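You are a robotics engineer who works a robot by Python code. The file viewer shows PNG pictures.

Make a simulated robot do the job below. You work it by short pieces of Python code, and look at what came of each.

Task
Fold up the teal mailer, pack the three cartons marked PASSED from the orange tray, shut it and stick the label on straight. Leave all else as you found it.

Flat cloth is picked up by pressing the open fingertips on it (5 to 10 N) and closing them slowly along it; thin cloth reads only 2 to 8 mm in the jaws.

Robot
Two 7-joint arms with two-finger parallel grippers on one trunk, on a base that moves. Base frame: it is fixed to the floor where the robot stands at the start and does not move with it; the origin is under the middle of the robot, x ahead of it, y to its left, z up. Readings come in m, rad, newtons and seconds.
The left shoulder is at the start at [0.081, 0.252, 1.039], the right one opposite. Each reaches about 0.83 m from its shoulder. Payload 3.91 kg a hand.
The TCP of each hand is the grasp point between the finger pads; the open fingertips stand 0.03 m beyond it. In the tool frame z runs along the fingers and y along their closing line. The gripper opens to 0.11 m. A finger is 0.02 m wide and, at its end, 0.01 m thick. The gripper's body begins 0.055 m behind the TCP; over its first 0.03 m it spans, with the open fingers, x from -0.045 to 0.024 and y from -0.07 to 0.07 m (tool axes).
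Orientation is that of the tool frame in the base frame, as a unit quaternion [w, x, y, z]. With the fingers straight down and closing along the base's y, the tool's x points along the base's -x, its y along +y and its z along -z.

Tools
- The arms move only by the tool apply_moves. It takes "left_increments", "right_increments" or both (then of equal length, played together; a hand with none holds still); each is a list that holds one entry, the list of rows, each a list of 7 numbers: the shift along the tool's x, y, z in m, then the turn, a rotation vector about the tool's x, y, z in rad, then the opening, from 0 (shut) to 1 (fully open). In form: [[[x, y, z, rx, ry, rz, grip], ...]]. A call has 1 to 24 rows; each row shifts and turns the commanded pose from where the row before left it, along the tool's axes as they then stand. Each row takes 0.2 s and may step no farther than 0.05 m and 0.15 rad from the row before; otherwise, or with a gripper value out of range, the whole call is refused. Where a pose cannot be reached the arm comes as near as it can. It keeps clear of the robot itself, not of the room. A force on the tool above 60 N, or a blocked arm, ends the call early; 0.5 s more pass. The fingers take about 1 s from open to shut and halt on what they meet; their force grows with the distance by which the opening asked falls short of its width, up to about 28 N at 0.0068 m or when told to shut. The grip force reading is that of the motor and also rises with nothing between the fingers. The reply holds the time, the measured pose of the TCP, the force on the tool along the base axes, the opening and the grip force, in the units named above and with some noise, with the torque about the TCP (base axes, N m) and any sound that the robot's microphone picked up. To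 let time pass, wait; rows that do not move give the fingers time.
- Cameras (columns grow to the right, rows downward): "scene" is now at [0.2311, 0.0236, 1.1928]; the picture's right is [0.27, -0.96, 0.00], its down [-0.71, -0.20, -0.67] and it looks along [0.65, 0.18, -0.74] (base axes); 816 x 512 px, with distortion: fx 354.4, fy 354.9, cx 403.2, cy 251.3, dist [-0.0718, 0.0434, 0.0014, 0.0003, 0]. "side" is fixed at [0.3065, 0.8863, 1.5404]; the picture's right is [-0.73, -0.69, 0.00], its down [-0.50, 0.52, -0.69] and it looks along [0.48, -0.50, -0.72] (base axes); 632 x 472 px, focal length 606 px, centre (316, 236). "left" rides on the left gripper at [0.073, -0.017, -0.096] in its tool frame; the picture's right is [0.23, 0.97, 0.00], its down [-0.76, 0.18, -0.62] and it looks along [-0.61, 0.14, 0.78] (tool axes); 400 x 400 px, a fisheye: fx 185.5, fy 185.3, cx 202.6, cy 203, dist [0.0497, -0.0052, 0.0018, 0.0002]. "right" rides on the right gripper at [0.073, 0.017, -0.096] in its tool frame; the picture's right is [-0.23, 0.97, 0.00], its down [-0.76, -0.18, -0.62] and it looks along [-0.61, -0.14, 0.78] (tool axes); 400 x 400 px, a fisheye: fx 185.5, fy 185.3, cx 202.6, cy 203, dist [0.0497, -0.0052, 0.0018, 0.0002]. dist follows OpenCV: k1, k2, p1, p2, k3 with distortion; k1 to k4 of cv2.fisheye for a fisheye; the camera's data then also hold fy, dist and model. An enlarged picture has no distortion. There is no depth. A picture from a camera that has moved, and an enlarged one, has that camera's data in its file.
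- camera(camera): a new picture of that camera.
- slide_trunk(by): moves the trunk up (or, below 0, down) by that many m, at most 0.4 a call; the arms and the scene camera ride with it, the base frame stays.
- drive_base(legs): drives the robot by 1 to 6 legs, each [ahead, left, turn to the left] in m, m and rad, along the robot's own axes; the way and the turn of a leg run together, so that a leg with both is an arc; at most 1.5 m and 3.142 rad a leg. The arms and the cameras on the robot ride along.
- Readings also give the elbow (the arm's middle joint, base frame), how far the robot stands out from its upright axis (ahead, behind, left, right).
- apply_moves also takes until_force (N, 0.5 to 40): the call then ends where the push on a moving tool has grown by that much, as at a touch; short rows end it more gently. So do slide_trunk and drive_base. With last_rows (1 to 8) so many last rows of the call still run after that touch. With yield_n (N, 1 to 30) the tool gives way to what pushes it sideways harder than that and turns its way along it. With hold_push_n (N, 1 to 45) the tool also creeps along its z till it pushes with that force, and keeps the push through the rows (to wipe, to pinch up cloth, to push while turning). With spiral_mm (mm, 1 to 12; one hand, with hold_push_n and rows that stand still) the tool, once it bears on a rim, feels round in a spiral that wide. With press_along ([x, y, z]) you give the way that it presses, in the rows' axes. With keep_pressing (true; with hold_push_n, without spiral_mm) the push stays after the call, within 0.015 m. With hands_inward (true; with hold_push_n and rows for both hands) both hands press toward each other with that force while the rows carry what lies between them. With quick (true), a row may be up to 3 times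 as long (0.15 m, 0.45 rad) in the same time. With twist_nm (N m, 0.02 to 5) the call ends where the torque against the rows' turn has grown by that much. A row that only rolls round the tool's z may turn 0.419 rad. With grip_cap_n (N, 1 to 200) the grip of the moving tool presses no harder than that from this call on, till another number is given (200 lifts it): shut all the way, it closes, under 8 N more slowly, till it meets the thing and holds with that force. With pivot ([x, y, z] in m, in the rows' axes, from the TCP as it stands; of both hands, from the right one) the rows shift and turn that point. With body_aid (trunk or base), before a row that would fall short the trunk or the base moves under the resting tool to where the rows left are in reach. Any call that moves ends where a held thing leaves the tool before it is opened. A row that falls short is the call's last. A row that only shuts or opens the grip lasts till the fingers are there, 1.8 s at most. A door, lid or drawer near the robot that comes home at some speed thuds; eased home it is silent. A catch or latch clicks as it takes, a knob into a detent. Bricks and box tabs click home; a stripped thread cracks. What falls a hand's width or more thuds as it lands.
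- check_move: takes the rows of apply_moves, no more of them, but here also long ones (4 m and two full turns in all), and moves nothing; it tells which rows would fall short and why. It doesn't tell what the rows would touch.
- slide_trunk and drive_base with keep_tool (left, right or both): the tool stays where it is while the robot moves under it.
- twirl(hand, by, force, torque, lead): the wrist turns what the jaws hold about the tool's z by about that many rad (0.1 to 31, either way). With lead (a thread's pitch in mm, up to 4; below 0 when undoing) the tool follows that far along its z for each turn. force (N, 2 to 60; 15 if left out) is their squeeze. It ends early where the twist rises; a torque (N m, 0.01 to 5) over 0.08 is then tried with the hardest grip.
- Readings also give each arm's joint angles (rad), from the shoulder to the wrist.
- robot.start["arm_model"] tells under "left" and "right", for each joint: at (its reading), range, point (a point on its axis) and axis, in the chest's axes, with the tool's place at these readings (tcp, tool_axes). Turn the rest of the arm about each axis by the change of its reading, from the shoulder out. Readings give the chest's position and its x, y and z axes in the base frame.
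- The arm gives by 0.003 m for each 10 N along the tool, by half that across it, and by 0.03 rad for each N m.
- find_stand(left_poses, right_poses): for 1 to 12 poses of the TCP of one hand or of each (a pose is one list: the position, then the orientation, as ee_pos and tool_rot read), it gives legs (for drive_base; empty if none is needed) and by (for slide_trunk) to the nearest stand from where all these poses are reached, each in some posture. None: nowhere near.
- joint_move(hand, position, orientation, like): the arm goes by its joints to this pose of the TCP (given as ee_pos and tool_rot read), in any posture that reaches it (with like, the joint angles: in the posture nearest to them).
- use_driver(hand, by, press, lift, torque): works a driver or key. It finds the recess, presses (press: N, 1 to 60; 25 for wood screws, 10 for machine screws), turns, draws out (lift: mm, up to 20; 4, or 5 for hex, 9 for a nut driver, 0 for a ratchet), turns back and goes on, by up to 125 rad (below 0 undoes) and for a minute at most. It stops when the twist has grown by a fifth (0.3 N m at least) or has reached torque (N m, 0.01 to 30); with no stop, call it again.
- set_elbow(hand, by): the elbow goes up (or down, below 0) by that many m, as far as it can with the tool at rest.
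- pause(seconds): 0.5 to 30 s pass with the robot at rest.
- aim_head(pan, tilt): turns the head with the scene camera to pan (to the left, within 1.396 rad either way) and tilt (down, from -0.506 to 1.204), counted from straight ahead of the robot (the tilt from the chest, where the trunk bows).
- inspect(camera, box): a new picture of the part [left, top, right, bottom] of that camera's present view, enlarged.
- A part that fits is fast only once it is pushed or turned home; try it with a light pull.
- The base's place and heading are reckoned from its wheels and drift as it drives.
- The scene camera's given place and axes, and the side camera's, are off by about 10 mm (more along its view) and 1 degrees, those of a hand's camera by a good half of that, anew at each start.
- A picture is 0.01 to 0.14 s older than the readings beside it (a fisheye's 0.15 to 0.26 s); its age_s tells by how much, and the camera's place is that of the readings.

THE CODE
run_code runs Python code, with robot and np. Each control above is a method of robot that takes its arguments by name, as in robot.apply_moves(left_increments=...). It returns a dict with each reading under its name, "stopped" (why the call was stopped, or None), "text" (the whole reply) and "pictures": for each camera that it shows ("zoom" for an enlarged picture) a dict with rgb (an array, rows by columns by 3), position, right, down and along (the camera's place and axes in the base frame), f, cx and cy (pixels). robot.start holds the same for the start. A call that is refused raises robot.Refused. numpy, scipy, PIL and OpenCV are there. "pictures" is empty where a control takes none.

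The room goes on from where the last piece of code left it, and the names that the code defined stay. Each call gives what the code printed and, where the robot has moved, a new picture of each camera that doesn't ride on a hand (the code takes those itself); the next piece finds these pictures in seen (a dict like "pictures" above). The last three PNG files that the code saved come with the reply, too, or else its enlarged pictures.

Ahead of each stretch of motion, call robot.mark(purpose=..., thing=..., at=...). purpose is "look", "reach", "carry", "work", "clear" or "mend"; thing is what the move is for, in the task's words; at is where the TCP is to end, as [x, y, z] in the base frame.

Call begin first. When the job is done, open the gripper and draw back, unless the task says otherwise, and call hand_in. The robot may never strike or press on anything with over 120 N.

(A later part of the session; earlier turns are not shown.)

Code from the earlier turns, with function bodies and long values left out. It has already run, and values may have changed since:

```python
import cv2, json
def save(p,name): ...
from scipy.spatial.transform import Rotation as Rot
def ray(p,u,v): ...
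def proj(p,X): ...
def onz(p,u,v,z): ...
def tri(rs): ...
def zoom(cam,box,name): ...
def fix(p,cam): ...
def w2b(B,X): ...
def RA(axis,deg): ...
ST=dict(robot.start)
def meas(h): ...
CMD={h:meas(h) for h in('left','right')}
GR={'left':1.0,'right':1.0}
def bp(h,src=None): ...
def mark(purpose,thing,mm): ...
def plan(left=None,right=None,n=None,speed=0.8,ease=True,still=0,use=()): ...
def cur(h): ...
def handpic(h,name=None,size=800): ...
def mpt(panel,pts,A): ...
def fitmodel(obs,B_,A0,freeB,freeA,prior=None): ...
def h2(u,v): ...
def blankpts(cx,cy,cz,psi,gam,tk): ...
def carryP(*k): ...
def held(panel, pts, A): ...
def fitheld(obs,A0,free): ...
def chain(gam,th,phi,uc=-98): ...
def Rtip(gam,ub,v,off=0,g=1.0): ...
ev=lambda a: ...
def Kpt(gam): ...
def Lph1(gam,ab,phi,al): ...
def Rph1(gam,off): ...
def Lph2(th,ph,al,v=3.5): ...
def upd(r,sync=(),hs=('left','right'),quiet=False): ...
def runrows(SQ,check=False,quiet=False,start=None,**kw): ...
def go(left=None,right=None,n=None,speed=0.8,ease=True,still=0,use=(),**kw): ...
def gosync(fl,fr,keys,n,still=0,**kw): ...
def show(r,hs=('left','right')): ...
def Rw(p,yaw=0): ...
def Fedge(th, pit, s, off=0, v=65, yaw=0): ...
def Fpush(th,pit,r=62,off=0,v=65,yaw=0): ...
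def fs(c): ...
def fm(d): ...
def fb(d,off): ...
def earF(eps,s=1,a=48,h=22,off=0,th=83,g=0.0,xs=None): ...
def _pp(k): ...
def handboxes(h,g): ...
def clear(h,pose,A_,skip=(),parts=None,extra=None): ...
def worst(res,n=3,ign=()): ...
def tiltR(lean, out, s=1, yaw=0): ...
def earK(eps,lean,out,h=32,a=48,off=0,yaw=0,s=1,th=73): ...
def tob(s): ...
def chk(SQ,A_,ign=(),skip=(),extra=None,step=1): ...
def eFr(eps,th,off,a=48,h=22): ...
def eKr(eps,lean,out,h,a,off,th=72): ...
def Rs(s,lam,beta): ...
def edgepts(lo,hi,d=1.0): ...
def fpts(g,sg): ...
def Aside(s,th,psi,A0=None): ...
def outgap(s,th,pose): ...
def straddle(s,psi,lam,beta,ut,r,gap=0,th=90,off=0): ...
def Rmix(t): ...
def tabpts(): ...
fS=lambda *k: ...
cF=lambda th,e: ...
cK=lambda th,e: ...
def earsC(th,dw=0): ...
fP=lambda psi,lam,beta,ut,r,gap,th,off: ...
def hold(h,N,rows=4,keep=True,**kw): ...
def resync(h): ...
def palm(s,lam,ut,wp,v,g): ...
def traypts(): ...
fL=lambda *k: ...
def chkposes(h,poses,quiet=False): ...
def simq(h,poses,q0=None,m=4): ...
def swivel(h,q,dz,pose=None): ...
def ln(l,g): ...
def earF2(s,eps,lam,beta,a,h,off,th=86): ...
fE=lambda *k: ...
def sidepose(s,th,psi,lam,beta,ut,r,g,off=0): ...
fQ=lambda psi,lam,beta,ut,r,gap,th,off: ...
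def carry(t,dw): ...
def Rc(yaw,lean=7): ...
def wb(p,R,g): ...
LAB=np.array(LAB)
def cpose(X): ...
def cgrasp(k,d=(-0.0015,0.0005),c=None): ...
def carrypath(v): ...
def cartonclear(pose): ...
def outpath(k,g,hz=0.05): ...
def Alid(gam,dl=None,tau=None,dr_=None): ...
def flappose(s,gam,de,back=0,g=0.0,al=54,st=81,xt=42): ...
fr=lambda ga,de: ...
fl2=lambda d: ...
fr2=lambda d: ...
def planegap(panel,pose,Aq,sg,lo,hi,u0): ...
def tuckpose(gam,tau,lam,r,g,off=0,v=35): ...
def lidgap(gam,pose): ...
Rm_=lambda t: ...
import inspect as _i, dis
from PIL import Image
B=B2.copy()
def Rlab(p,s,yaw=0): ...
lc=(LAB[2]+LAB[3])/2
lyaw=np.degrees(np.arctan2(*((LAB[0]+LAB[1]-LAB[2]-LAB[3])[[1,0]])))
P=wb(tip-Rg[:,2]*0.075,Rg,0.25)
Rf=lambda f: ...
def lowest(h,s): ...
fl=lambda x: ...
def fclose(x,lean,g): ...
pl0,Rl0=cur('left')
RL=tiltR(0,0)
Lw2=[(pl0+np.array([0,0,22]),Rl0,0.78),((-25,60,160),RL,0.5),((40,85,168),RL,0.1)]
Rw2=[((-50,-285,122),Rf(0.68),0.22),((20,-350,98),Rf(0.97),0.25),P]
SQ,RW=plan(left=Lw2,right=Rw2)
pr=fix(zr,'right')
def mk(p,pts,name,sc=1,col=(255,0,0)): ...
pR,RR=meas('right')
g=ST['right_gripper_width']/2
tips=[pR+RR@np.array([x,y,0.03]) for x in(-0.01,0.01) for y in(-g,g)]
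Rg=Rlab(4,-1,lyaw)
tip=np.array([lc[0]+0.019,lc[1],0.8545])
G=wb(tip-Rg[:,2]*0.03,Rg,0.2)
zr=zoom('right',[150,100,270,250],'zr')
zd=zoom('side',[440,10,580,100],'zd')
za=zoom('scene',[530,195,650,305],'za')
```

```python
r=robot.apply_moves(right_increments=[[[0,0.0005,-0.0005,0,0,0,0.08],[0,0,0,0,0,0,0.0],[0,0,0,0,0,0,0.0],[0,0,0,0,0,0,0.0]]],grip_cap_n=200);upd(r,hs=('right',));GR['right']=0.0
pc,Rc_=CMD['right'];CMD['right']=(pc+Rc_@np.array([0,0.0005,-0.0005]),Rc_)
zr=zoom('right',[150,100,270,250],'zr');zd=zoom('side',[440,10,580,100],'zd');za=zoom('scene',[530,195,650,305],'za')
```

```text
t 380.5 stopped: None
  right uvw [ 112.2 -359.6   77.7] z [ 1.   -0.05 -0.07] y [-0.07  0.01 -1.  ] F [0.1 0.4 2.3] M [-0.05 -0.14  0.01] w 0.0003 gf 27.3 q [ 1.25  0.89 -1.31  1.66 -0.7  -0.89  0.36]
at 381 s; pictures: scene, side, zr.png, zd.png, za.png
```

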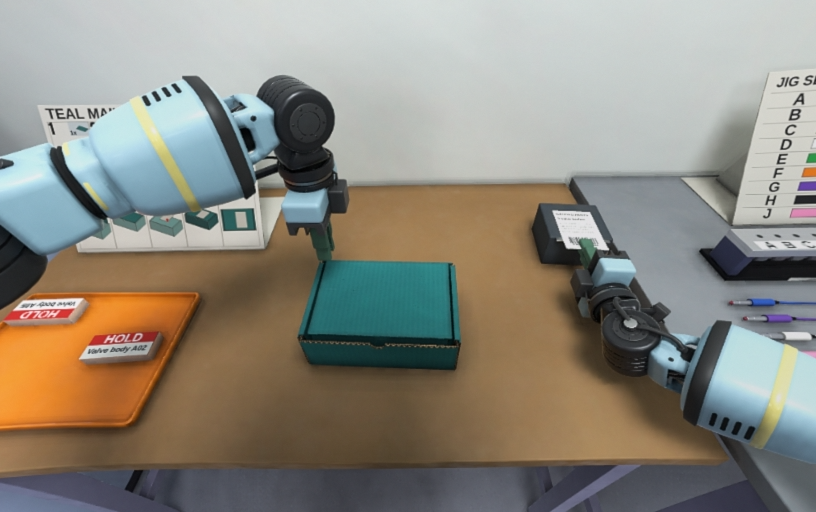

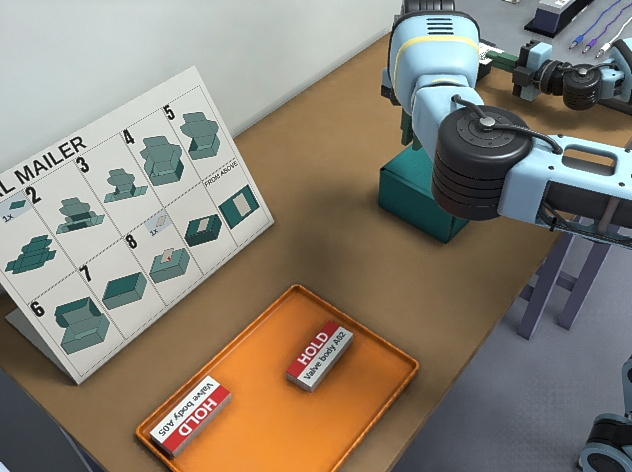

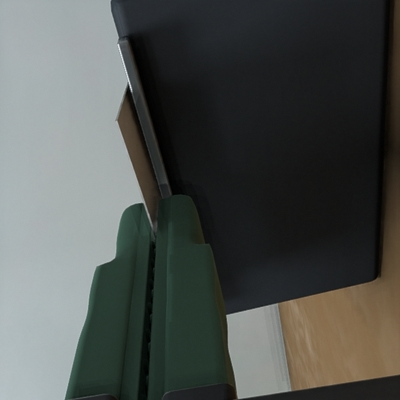

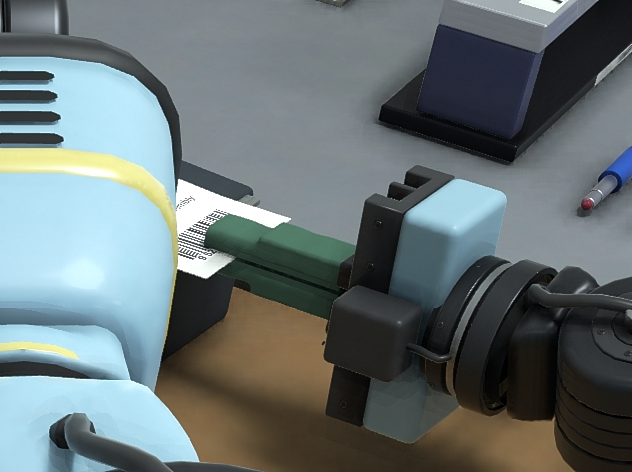

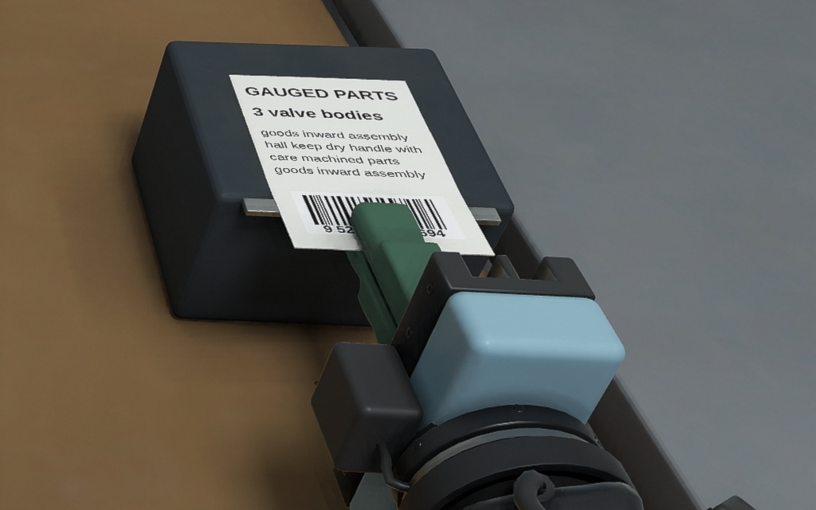

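```python
pc,Rc_=cur('right')
up=[(pc+np.array([-1.5,0,10]),Rc_,0.0),(pc+np.array([-10,1,32]),RA([0,1,0],2)@Rc_,0.0)]
mark('work','label',up[-1][0])
r=go(right=up,n=7,until_force=8)
print(r.get('heard'))
zr=zoom('right',[130,80,280,260],'zr');za=zoom('scene',[520,175,660,305],'za')
```

```text
rows 7 t 382.4 stopped: None
  right uvw [ 102.9 -359.9  107.6] z [ 0.99 -0.04 -0.1 ] y [-0.1   0.01 -0.99] F [-0.4  0.   0.4] M [-0.03  0.    0.03] w 0.0003 gf 27.0 q [ 1.29  0.96 -1.3   1.78 -0.55 -0.92  0.24]
None
at 382 s; pictures: scene, side, zr.png, za.png
```

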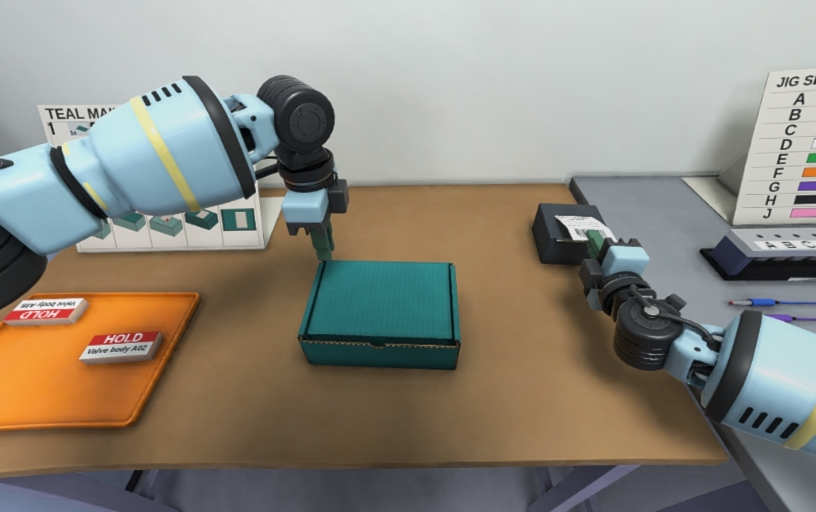

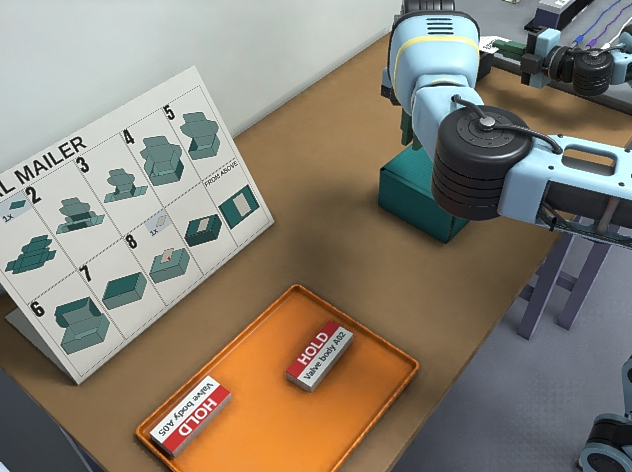

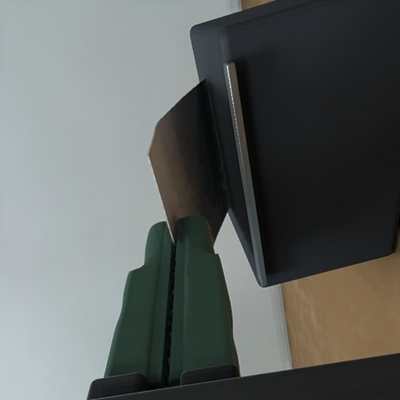

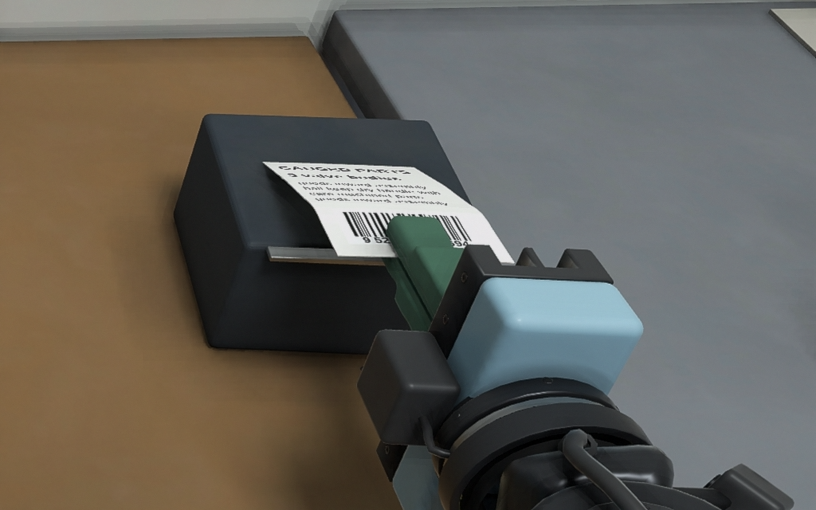

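```python
za=zoom('scene',[545,205,625,255],'za');zr=zoom('right',[175,100,245,215],'zr')
save(dict(zr,rgb=np.clip(cv2.resize(np.asarray(zr['rgb']).astype(np.uint8),None,fx=2,fy=2,interpolation=cv2.INTER_CUBIC)*1.8,0,255).astype(np.uint8)),'zr.png')
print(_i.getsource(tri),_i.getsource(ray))
```

```text
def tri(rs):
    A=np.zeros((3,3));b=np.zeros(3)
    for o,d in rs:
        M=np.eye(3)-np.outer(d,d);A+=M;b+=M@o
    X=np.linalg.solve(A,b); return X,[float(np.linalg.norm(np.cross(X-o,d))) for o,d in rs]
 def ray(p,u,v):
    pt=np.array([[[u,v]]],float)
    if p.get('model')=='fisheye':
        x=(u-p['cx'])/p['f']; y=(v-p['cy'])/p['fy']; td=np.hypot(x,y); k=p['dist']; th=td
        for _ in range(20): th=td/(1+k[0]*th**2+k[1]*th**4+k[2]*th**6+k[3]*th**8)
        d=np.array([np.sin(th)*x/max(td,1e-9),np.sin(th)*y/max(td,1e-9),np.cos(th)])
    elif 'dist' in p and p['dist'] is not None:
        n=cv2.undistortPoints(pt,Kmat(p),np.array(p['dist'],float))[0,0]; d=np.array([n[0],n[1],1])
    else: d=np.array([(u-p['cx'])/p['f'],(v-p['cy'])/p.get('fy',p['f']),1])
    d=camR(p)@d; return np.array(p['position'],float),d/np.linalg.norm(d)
at 382 s; pictures: za.png, zr.png
```

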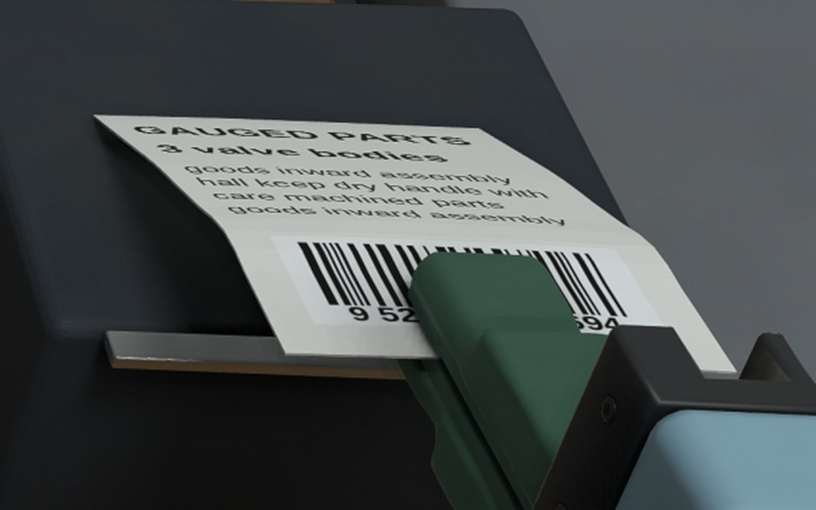

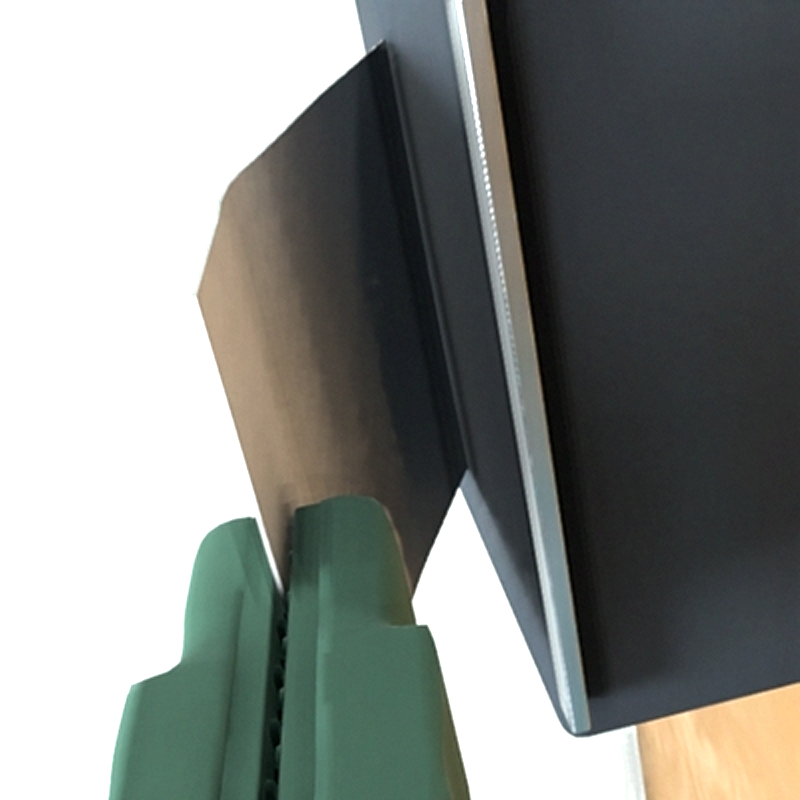

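```python
pa=fix(za,'scene');pr=fix(zr,'right');pR,RR=meas('right')
for n,a,b in [('far L',(94,115),(470,470)),('far R',(479,128),(384,40)),('kink R',(650,243),(225,193)),('near R',(737,372),(197,293))]:
    X,e=tri([ray(pa,*a),ray(pr,*h2(*b))]);print(n,X.round(4),np.round(e,4),'tool',((X-pR)@RR*1000).round(1))
print(pR)
```

```text
far L [ 0.953  -0.1977  0.8566] [0.0007 0.0007] tool [-37.6  20.8 120.4]
far R [ 0.9533 -0.2733  0.8569] [0.0009 0.0009] tool [ 38.   20.2 120.4]
kink R [ 0.8846 -0.2735  0.885 ] [0.0004 0.0004] tool [37.8 -0.5 49.2]
near R [ 0.8467 -0.2747  0.888 ] [0.0003 0.0003] tool [38.9  0.3 11.2]
[ 0.8355 -0.2358  0.8896]
at 382 s; pictures: none, as the robot has not moved
```

```python
zs=zoom('scene',[285,250,475,375],'zs');zl=zoom('left',[85,85,260,230],'zl');zd=zoom('side',[365,135,485,250],'zd')
save(dict(zl,rgb=cv2.resize(np.asarray(zl['rgb']).astype(np.uint8),None,fx=2,fy=2,interpolation=cv2.INTER_CUBIC)),'zl.png')
```

```text
at 382 s; pictures: zs.png, zd.png, zl.png
```

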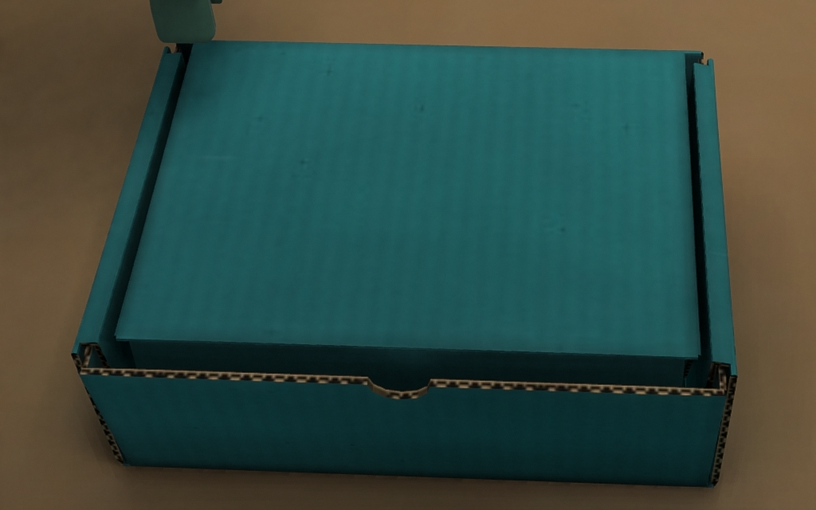

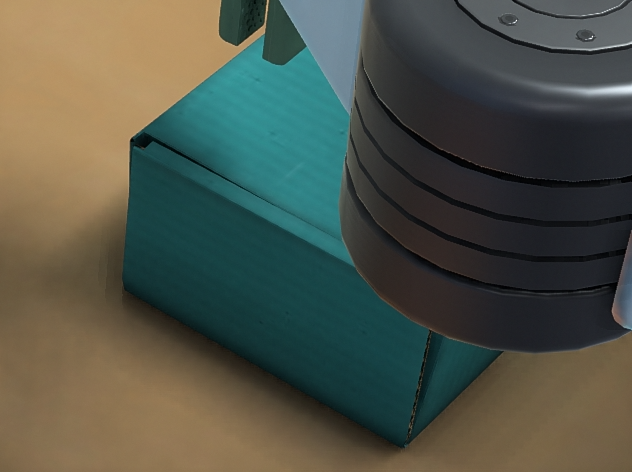

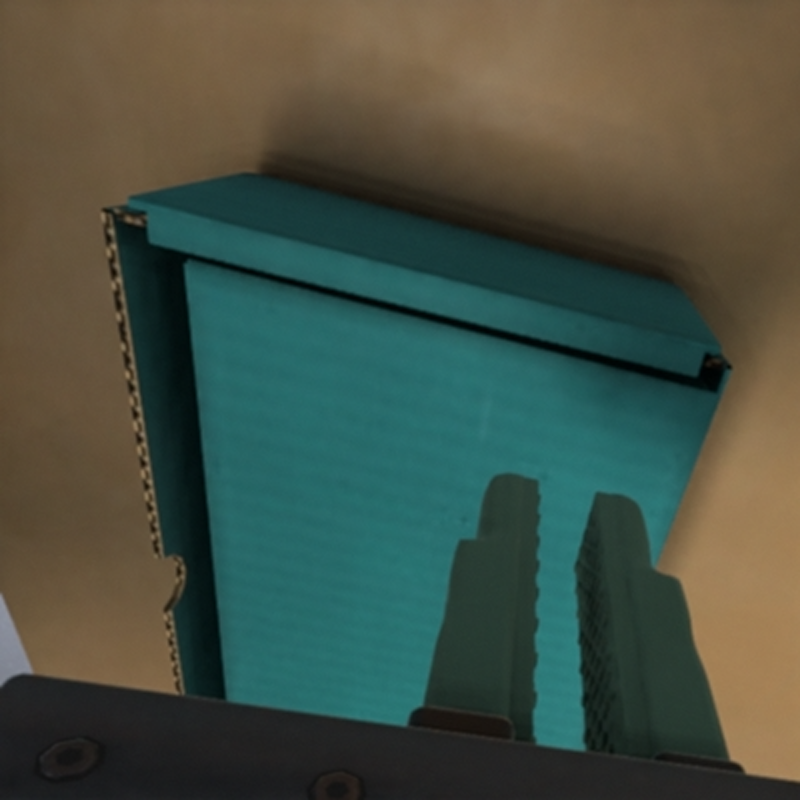

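```python
ps=fix(zs,'scene');pl=fix(zl,'left');pd=fix(zd,'side')
obs=[(ps,'lid',(300,105,-3),(116,338)),(ps,'lid',(300,-105,-3),(700,356)),(ps,'lid',(156,-105,-3),(685,51)),(ps,'lid',(156,105,-3),(192,42)),(ps,'F',(-155,113,-1.5),(80,372)),(ps,'F',(-155,-113,-1.5),(725,392)),(ps,'F',(-144,0,-1.5),(400,395)),(ps,'F',(-75,113,-3),(125,465)),(ps,'F',(-75,-113,-3),(711,486)),
(pl,'lid',(300,105,-3),h2(184,259)),(pl,'lid',(156,105,-3),h2(720,392)),(pl,'F',(-155,113,-1.5),h2(107,210)),(pl,'F',(-144,0,-1.5),h2(180,582)),(pl,'oL',(-75,116,-3),h2(250,173)),(pl,'oL',(75,116,-3),h2(678,284)),
(pd,'oL',(75,116,-3),(123,289)),(pd,'oL',(-75,116,-3),(405,446))]
B2,A2=fitmodel(obs,B,Alid(-1,90,85),[0,1,2],['K','lid','F'],prior=10)
print('gam',180-A2['K']-A2['lid'],(w2b(B,np.r_[B2[:2],B2[3]])*1000).round(1),np.degrees(B2[2]-B[2]))
print(mpt('lid',[(156,0,-3),(229,0,-3),(300,0,-3)],A2))
for n,a,b in[('front L',(116,338),(184,259)),('rear L',(192,42),(720,392))]:
    X,e=tri([ray(ps,*a),ray(pl,*h2(*b))]);print(n,(w2b(B2,X)*1000).round(1),np.round(e,4))
for zz in(0.858,0.862):
    Cn=[onz(ps,*uv,zz) for uv in[(116,338),(700,356),(685,51),(192,42)]];print(zz,[(w2b(B2,c)*1000).round(1).tolist() for c in Cn])
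```

```text
B [0.7172 0.1185 0.0422 0.782 ] {'K': 87.0, 'lid': 96.2, 'F': 84.5} sd [0.    0.    0.001 0.209 0.315 0.202] res [[-1, 1], [-2, 1], [-2, -2], [0, -3], [-2, -2], [0, -1], [1, -1], [3, 0], [-6, -1], [-1, 4], [-4, 7], [-4, 4], [-1, -4], [0, 1], [-1, 2], [0, 0], [0, 4]]
gam -3.2347711967988744 [ 1.7 -0.3  0. ] -0.32835762171096305
[[ 78.1561   0.      82.0874]
 [  5.2724   0.      77.9682]
 [-65.6144   0.      73.9619]]
front L [-65.1 106.   72.8] [0.001 0.001]
rear L [ 81.  106.9  76.5] [0.0006 0.0006]
0.858 [[-66.6, 103.9, 76.0], [-66.5, -105.5, 76.0], [83.0, -106.7, 76.0], [82.1, 106.8, 76.0]]
0.862 [[-69.1, 102.5, 80.0], [-69.0, -105.1, 80.0], [79.2, -106.2, 80.0], [78.3, 105.3, 80.0]]
at 382 s; pictures: none, as the robot has not moved
```

```python
B=B2.copy();A=dict(A2);A['dL']=A['dR']=90;A['tuck']=85
pc,Rc_=cur('right')
Rh=Rlab(6,-1,-0.5);hov=(np.array([-22,-19.5,150])-Rh[:,2]*30,Rh,0.0)
Rway3=[(pc+np.array([-15,15,35]),Rc_,0.0),((5,-200,165),Rlab(6,-1,-1),0.0),((-48,-60,160),Rh,0.0),hov]
SQ,RW=plan(right=Rway3,n=15,still=1)
runrows(SQ,check=True)
mark('carry','label',hov[0])
r=runrows(SQ)
zs=zoom('scene',[285,225,475,375],'zs');handpic('left','hl');handpic('right','hr')
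```

```text
rows 16 step 0.66 every row is in reach
rows 16 t 385.9 stopped: None
  right uvw [-50.3 -15.7 158.3] z [ 0.99 -0.01 -0.1 ] y [-0.1   0.01 -0.99] F [-0.6  0.  -0.7] M [ 0.04 -0.01  0.01] w 0.0003 gf 27.2 q [ 1.32  0.15 -1.49  1.92 -0.62 -1.75 -0.17]
at 386 s; pictures: scene, side, zs.png, hl.png, hr.png
```

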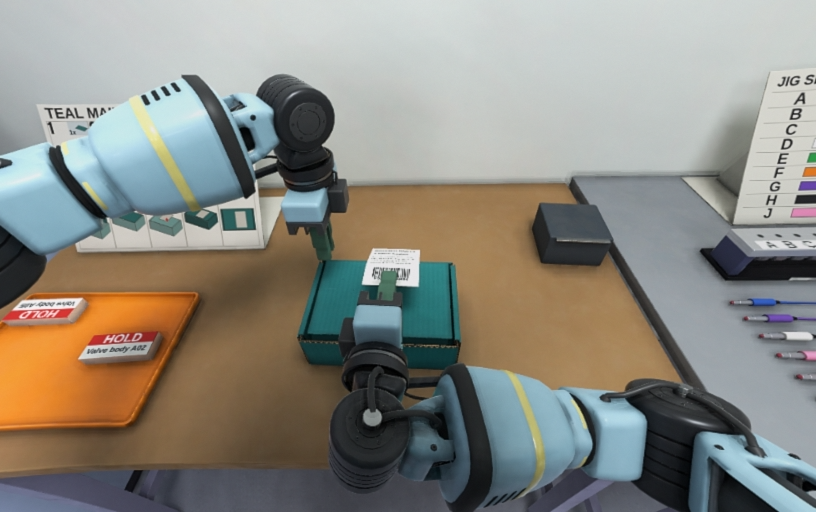

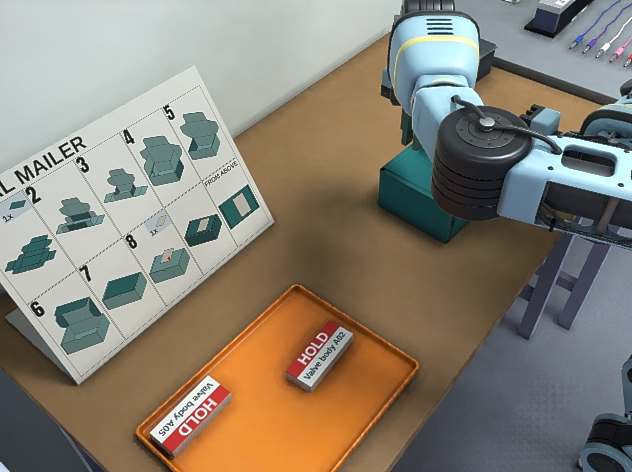

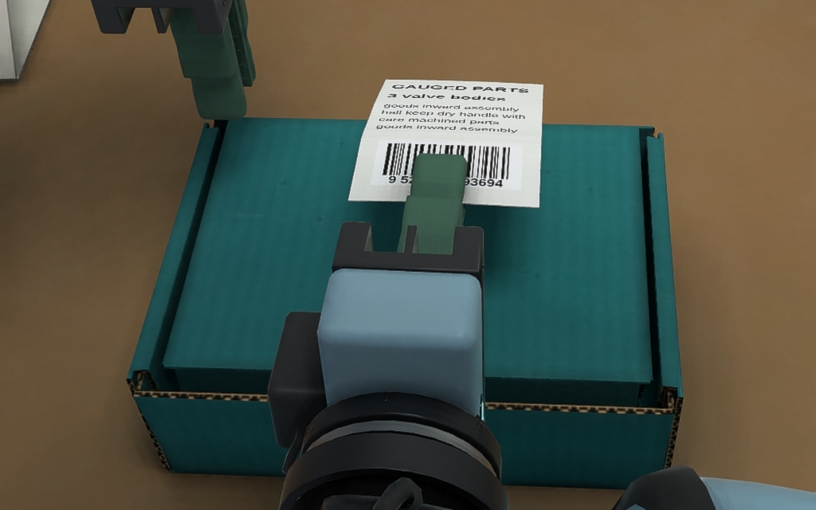

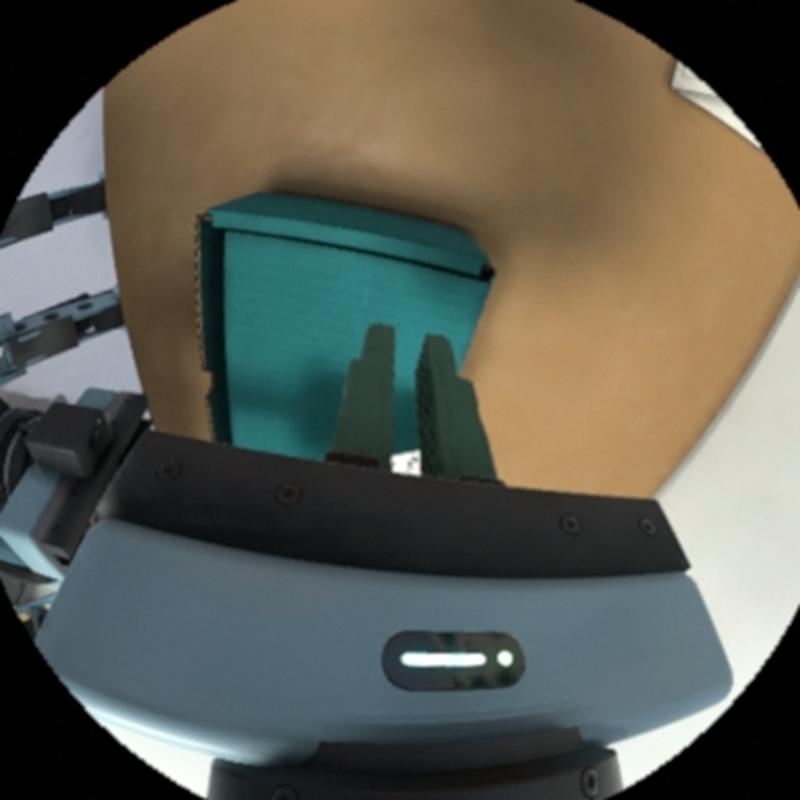

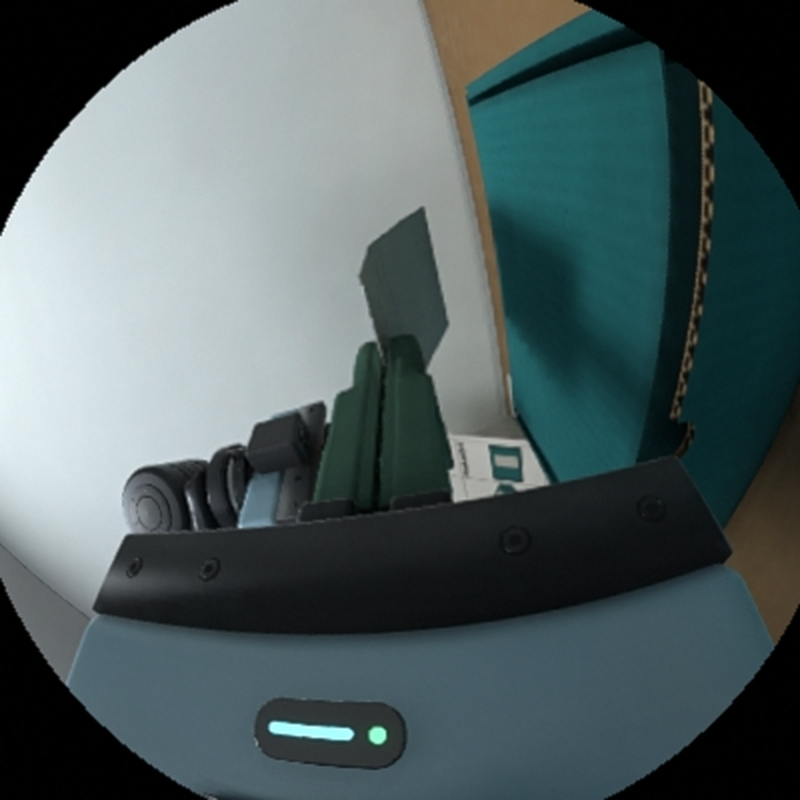

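```python
za=zoom('scene',[345,238,440,298],'za');zr=zoom('right',[160,95,245,195],'zr')
save(dict(zr,rgb=np.clip(cv2.resize(np.asarray(zr['rgb']).astype(np.uint8),None,fx=2,fy=2,interpolation=cv2.INTER_CUBIC)*1.3,0,255).astype(np.uint8)),'zr.png')
print(cur('right')[0],bp('right')[0]);print(bp('right')[1].round(4));print(r['text'][-900:])
```

```text
[-51.8345 -19.2396 153.1359] [-50.2917 -15.7298 158.3   ]
[[-0.0157 -0.1006  0.9948]
 [-0.9998  0.0119 -0.0145]
 [-0.0104 -0.9949 -0.1008]]
725, -0.004]
left_force: [1.1, -0.2, -0.1]
left_moment: [0.0, -0.02, -0.01]
left_gripper_width: 0.0111
left_finger_force: 0.1
left_joint angles: [2.012, 0.382, -1.52, 1.314, 1.548, -1.613, -0.679]
left_elbow: [0.5217, 0.4141, 1.1333]
right_ee_pos: [0.6676, 0.1007, 0.9403]
right_tool_rot: [-0.483, 0.529, -0.52, 0.465]
right_force: [-0.6, 0.0, -0.7]
right_moment: [0.04, -0.01, 0.01]
right_gripper_width: 0.0003
right_finger_force: 27.2
right_joint angles: [1.316, 0.147, -1.489, 1.916, -0.621, -1.752, -0.168]
right_elbow: [0.514, -0.2101, 0.9197]
right joints allow a turn about the tool's z of: [3.665, -3.84]
trunk travel left (down, up): [-0.401, 0.113]
robot x, y, heading: [0.1748, 0.0317, 0.09]
stands out: [0.647, 0.29, 0.418, 0.331]
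chest position: [0.2203, 0.0373, 1.1463]
chest axes: [[0.8899, 0.0817, -0.4487], [-0.0915, 0.9958, 0.0], [0.4468, 0.041, 0.8937]]
head pan, tilt: [0.0, 0.78]
at 386 s; pictures: za.png, zr.png
```

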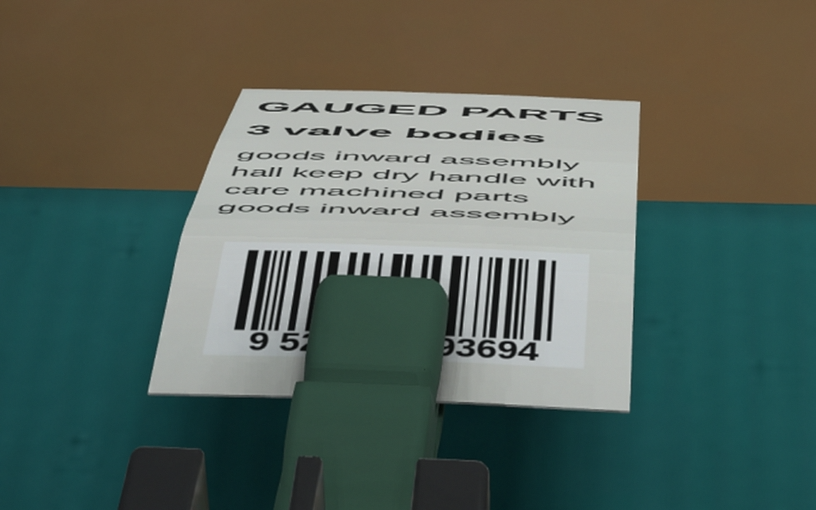

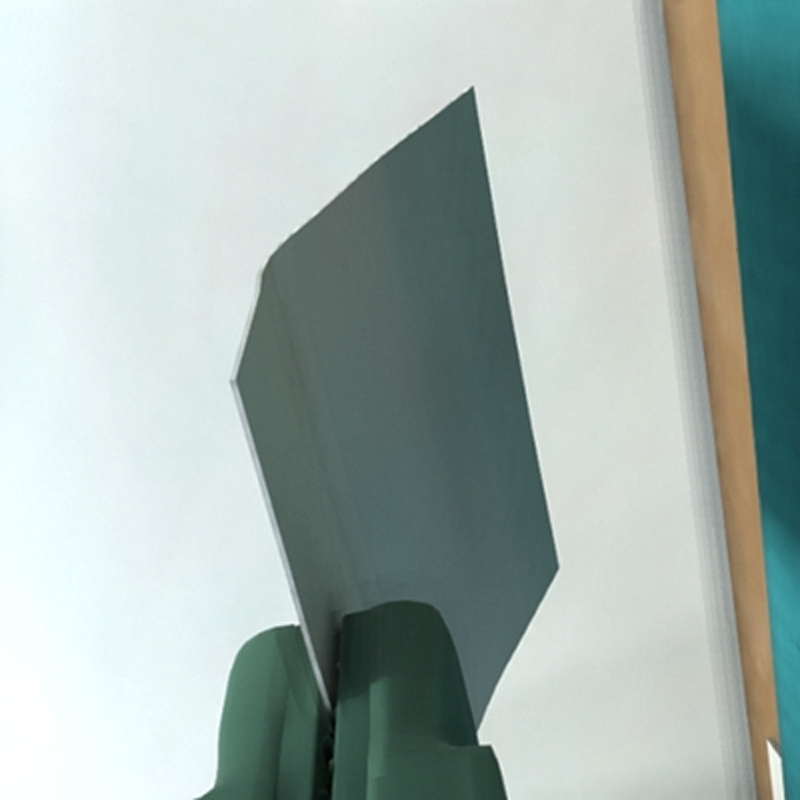

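```python
pa=fix(za,'scene');pr=fix(zr,'right');pR,RR=meas('right');XX={}
for n,a,b in [('far L',(242,89),(559,568)),('far R',(640,101),(473,87)),('kink R',(636,240),(264,266)),('near R',(630,411),(231,381))]:
    X,e=tri([ray(pa,*a),ray(pr,*h2(*b))]);XX[n]=X;print(n,(w2b(B,X)*1000).round(1),np.round(e,4),'tool',((X-pR)@RR*1000).round(1))
def ang(a,b): d=w2b(B,a)-w2b(B,b);return np.degrees(np.arctan2(-d[0],d[1])).round(2),round(np.linalg.norm(d)*1000,1)
zn=XX['near R'][2];zf=(XX['far L'][2]+XX['far R'][2])/2
nl,nr=onz(pa,148,394,zn+0.0008),onz(pa,630,411,zn);fl_,fr_=onz(pa,242,89,zf+0.0004),onz(pa,640,101,zf-0.0004)
print('near',ang(nl,nr),(w2b(B,(nl+nr)/2)*1000).round(1),'far',ang(fl_,fr_),(w2b(B,(fl_+fr_)/2)*1000).round(1))
print('lid rear edge',ang(onz(pa,0,186,0.862),onz(pa,815,204,0.862)))
```

```text
far L [ 65.   18.6 122.9] [0.0003 0.0003] tool [-35.8  24.1 117.8]
far R [ 64.4 -56.1 122.3] [0.0011 0.0011] tool [ 39.   23.8 118.3]
kink R [ -1.6 -55.4 154. ] [0.0016 0.0016] tool [39.  -1.1 49.4]
near R [-40.8 -55.6 156.9] [0.001 0.001] tool [39.8 -0.  10.2]
near (np.float64(-0.31), np.float64(75.5)) [-40.1 -18.8 157.3] far (np.float64(-0.25), np.float64(75.5)) [ 65.  -19.4 122.6]
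lid rear edge (np.float64(-0.08), np.float64(165.7))
at 386 s; pictures: none, as the robot has not moved
```

```python
resync('right');CMD['right']=meas('right')
pm,Rm=bp('right');p_now=np.degrees(np.arcsin(-Rm[2,2]));K0=pm+Rm[:,2]*48.3;print(K0,p_now)
yaw_now=np.degrees(np.arctan2(Rm[1,2],Rm[0,2]));print(yaw_now)
def flab(ku,kw,p,f,g=0.0):
    Rt=Rlab(p,-1,yaw_now+0.2);R_=RA([0,1,0],p-p_now)@Rm;d=Rot.from_matrix(Rt@R_.T).as_rotvec();R_=Rot.from_rotvec(d*f).as_matrix()@R_
    return (np.array([ku,K0[1],kw])-R_[:,2]*48.3,R_,g)
KL=[(K0[0],K0[2],p_now,0),(-2.5,132,7.5,0.6),(-2.4,114.7,9,1),(-6.5,106,10,1),(-10,97,11,1)]
mark('carry','label',flab(-11.7,88,12,1)[0])
r=gosync(None,flab,KL,10,still=1)
print(cur('right')[0],bp('right')[0])
za=zoom('scene',[335,245,450,320],'za');handpic('right','hr')
```

```text
[ -2.2426 -16.4315 153.4337] 5.782457425121425
-0.8367358840984819
rows 11 t 388.2 stopped: None
  right uvw [-56.5 -16.8 105.6] z [ 0.98 -0.01 -0.2 ] y [-0.2  -0.   -0.98] F [ 0.6 -0.  -0.2] M [-0.02  0.    0.  ] w 0.0003 gf 27.2 q [ 1.24  0.16 -1.5   1.86 -0.6  -1.7  -0.13]
[-57.4097 -15.9046 106.2161] [-56.541  -16.7673 105.6   ]
at 388 s; pictures: scene, side, za.png, hr.png
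```

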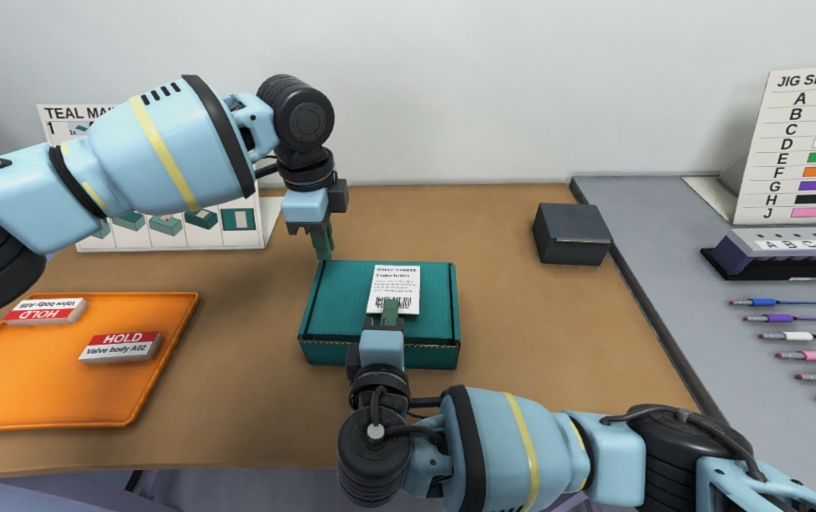

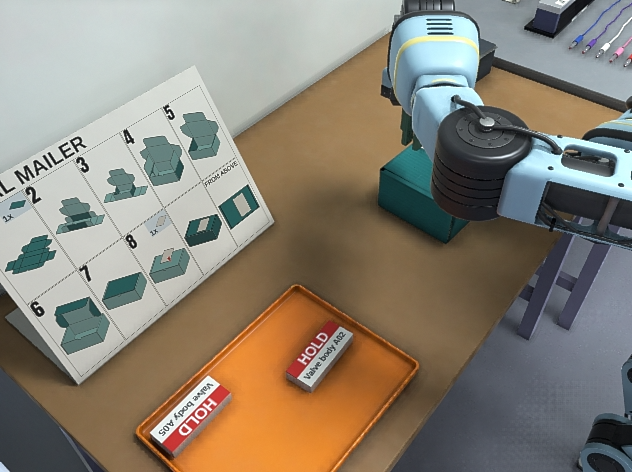

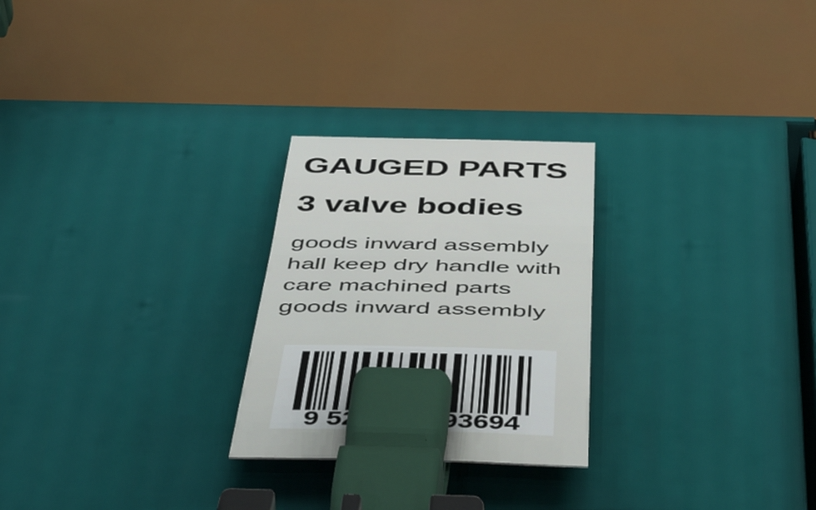

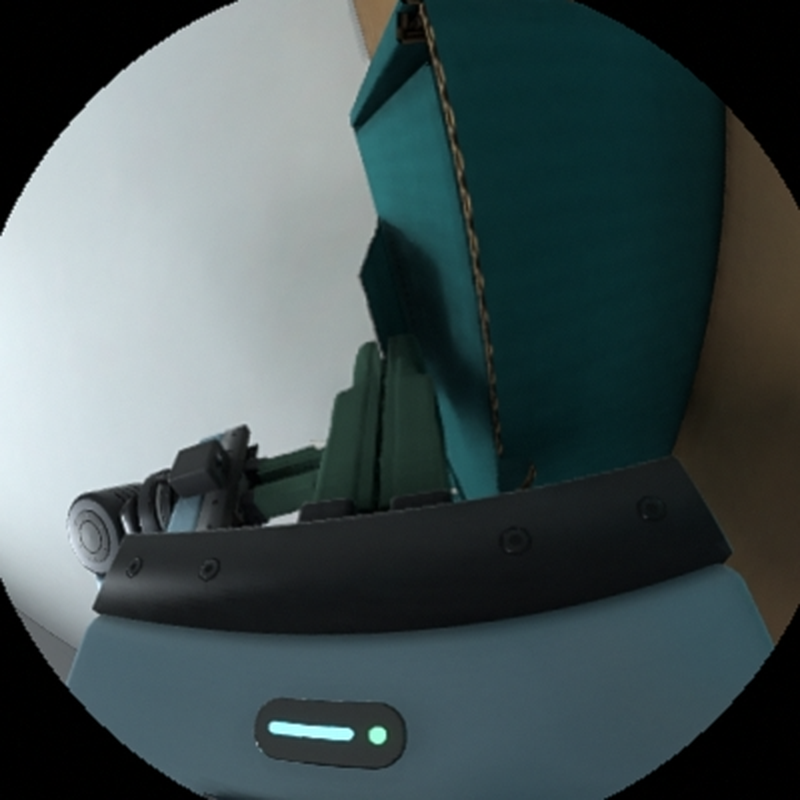

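```python
pa=fix(za,'scene')
a,b=onz(pa,291,136,0.8625),onz(pa,595,143,0.8625);print('far',ang(a,b),(w2b(B,(a+b)/2)*1000).round(1))
zn=(meas('right')[0]+meas('right')[1][:,2]*0.0105)[2]
a,b=onz(pa,229,458,zn),onz(pa,588,466,zn);print('near',ang(a,b),(w2b(B,(a+b)/2)*1000).round(1))
a,b=onz(pa,0,99,0.863),onz(pa,786,121,0.863);print('lid rear',ang(a,b),(w2b(B,b)*1000).round(1))
RL=tiltR(0,0)
Lp=[((44,20,160),RL,0.02),((45,-17,128),RL,0.0)]
print(cur('left')[0],bp('left')[0])
SQ,RW=plan(left=Lp,right=[flab(-11.7,89,12,1)],n=8);runrows(SQ,check=True)
print(worst(clear('right',tob(SQ['right'][-1]),A),5))
```

```text
far (np.float64(-0.11), np.float64(76.2)) [ 68.5 -20.   80.5]
near (np.float64(0.4), np.float64(75.3)) [-46.1 -20.2 103.5]
lid rear (np.float64(-0.55), np.float64(199.6)) [  76.9 -105.8   81. ]
[ 37.8016  85.5366 168.    ] [ 35.5664  85.8411 169.5   ]
rows 8 step 0.37 every row is in reach
[('lid/f+', 7), ('F/f+2', 8), ('lid/f+2', 9), ('tuck/f+2', 11), ('tuck/f+', 17)]
at 388 s; pictures: scene, side
```

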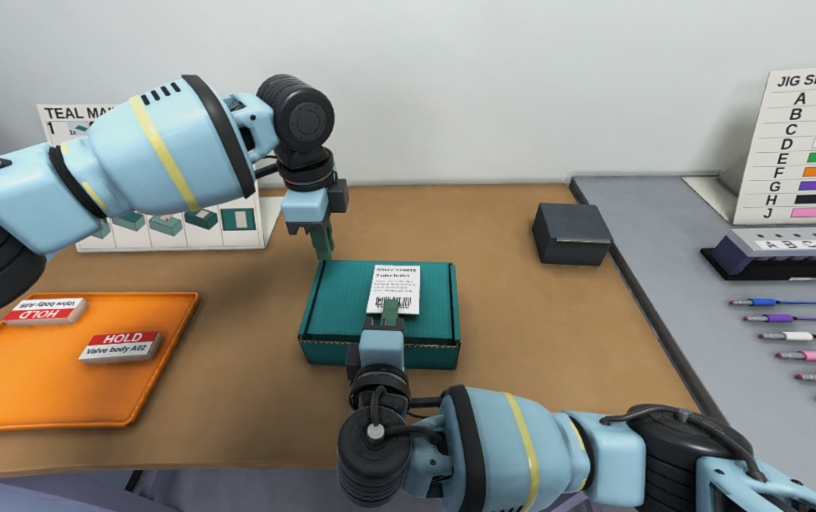

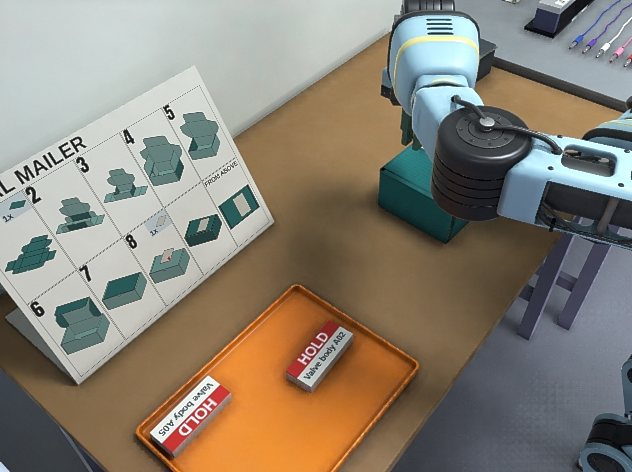

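```python
Lp=[((43,25,160),RL,0.02),((45,-17,126),RL,0.0)]
mark('reach','label',Lp[-1][0])
r=go(left=Lp,right=[flab(-14.5,88.5,12,1)],n=8,still=1)
za=zoom('scene',[335,245,450,320],'za');handpic('right','hr');handpic('left','hl')
```

```text
rows 9 t 390.2 stopped: None
  left uvw [ 44.8 -16.6 125.9] z [-0.02  0.   -1.  ] y [ 1.    0.   -0.02] F [-1.1  0.4 -0.4] M [-0.01 -0.01 -0.01] w 0.0001 gf 0.0 q [ 1.95  0.09 -1.56  1.06  1.51 -1.54 -0.65]
  right uvw [-60.8 -17.4  97.5] z [ 0.98 -0.01 -0.21] y [-0.21 -0.   -0.98] F [-0.6 -0.4  0.3] M [ 0.03  0.01 -0.02] w 0.0003 gf 27.2 q [ 1.23  0.16 -1.51  1.86 -0.59 -1.71 -0.11]
at 390 s; pictures: scene, side, za.png, hr.png, hl.png
```

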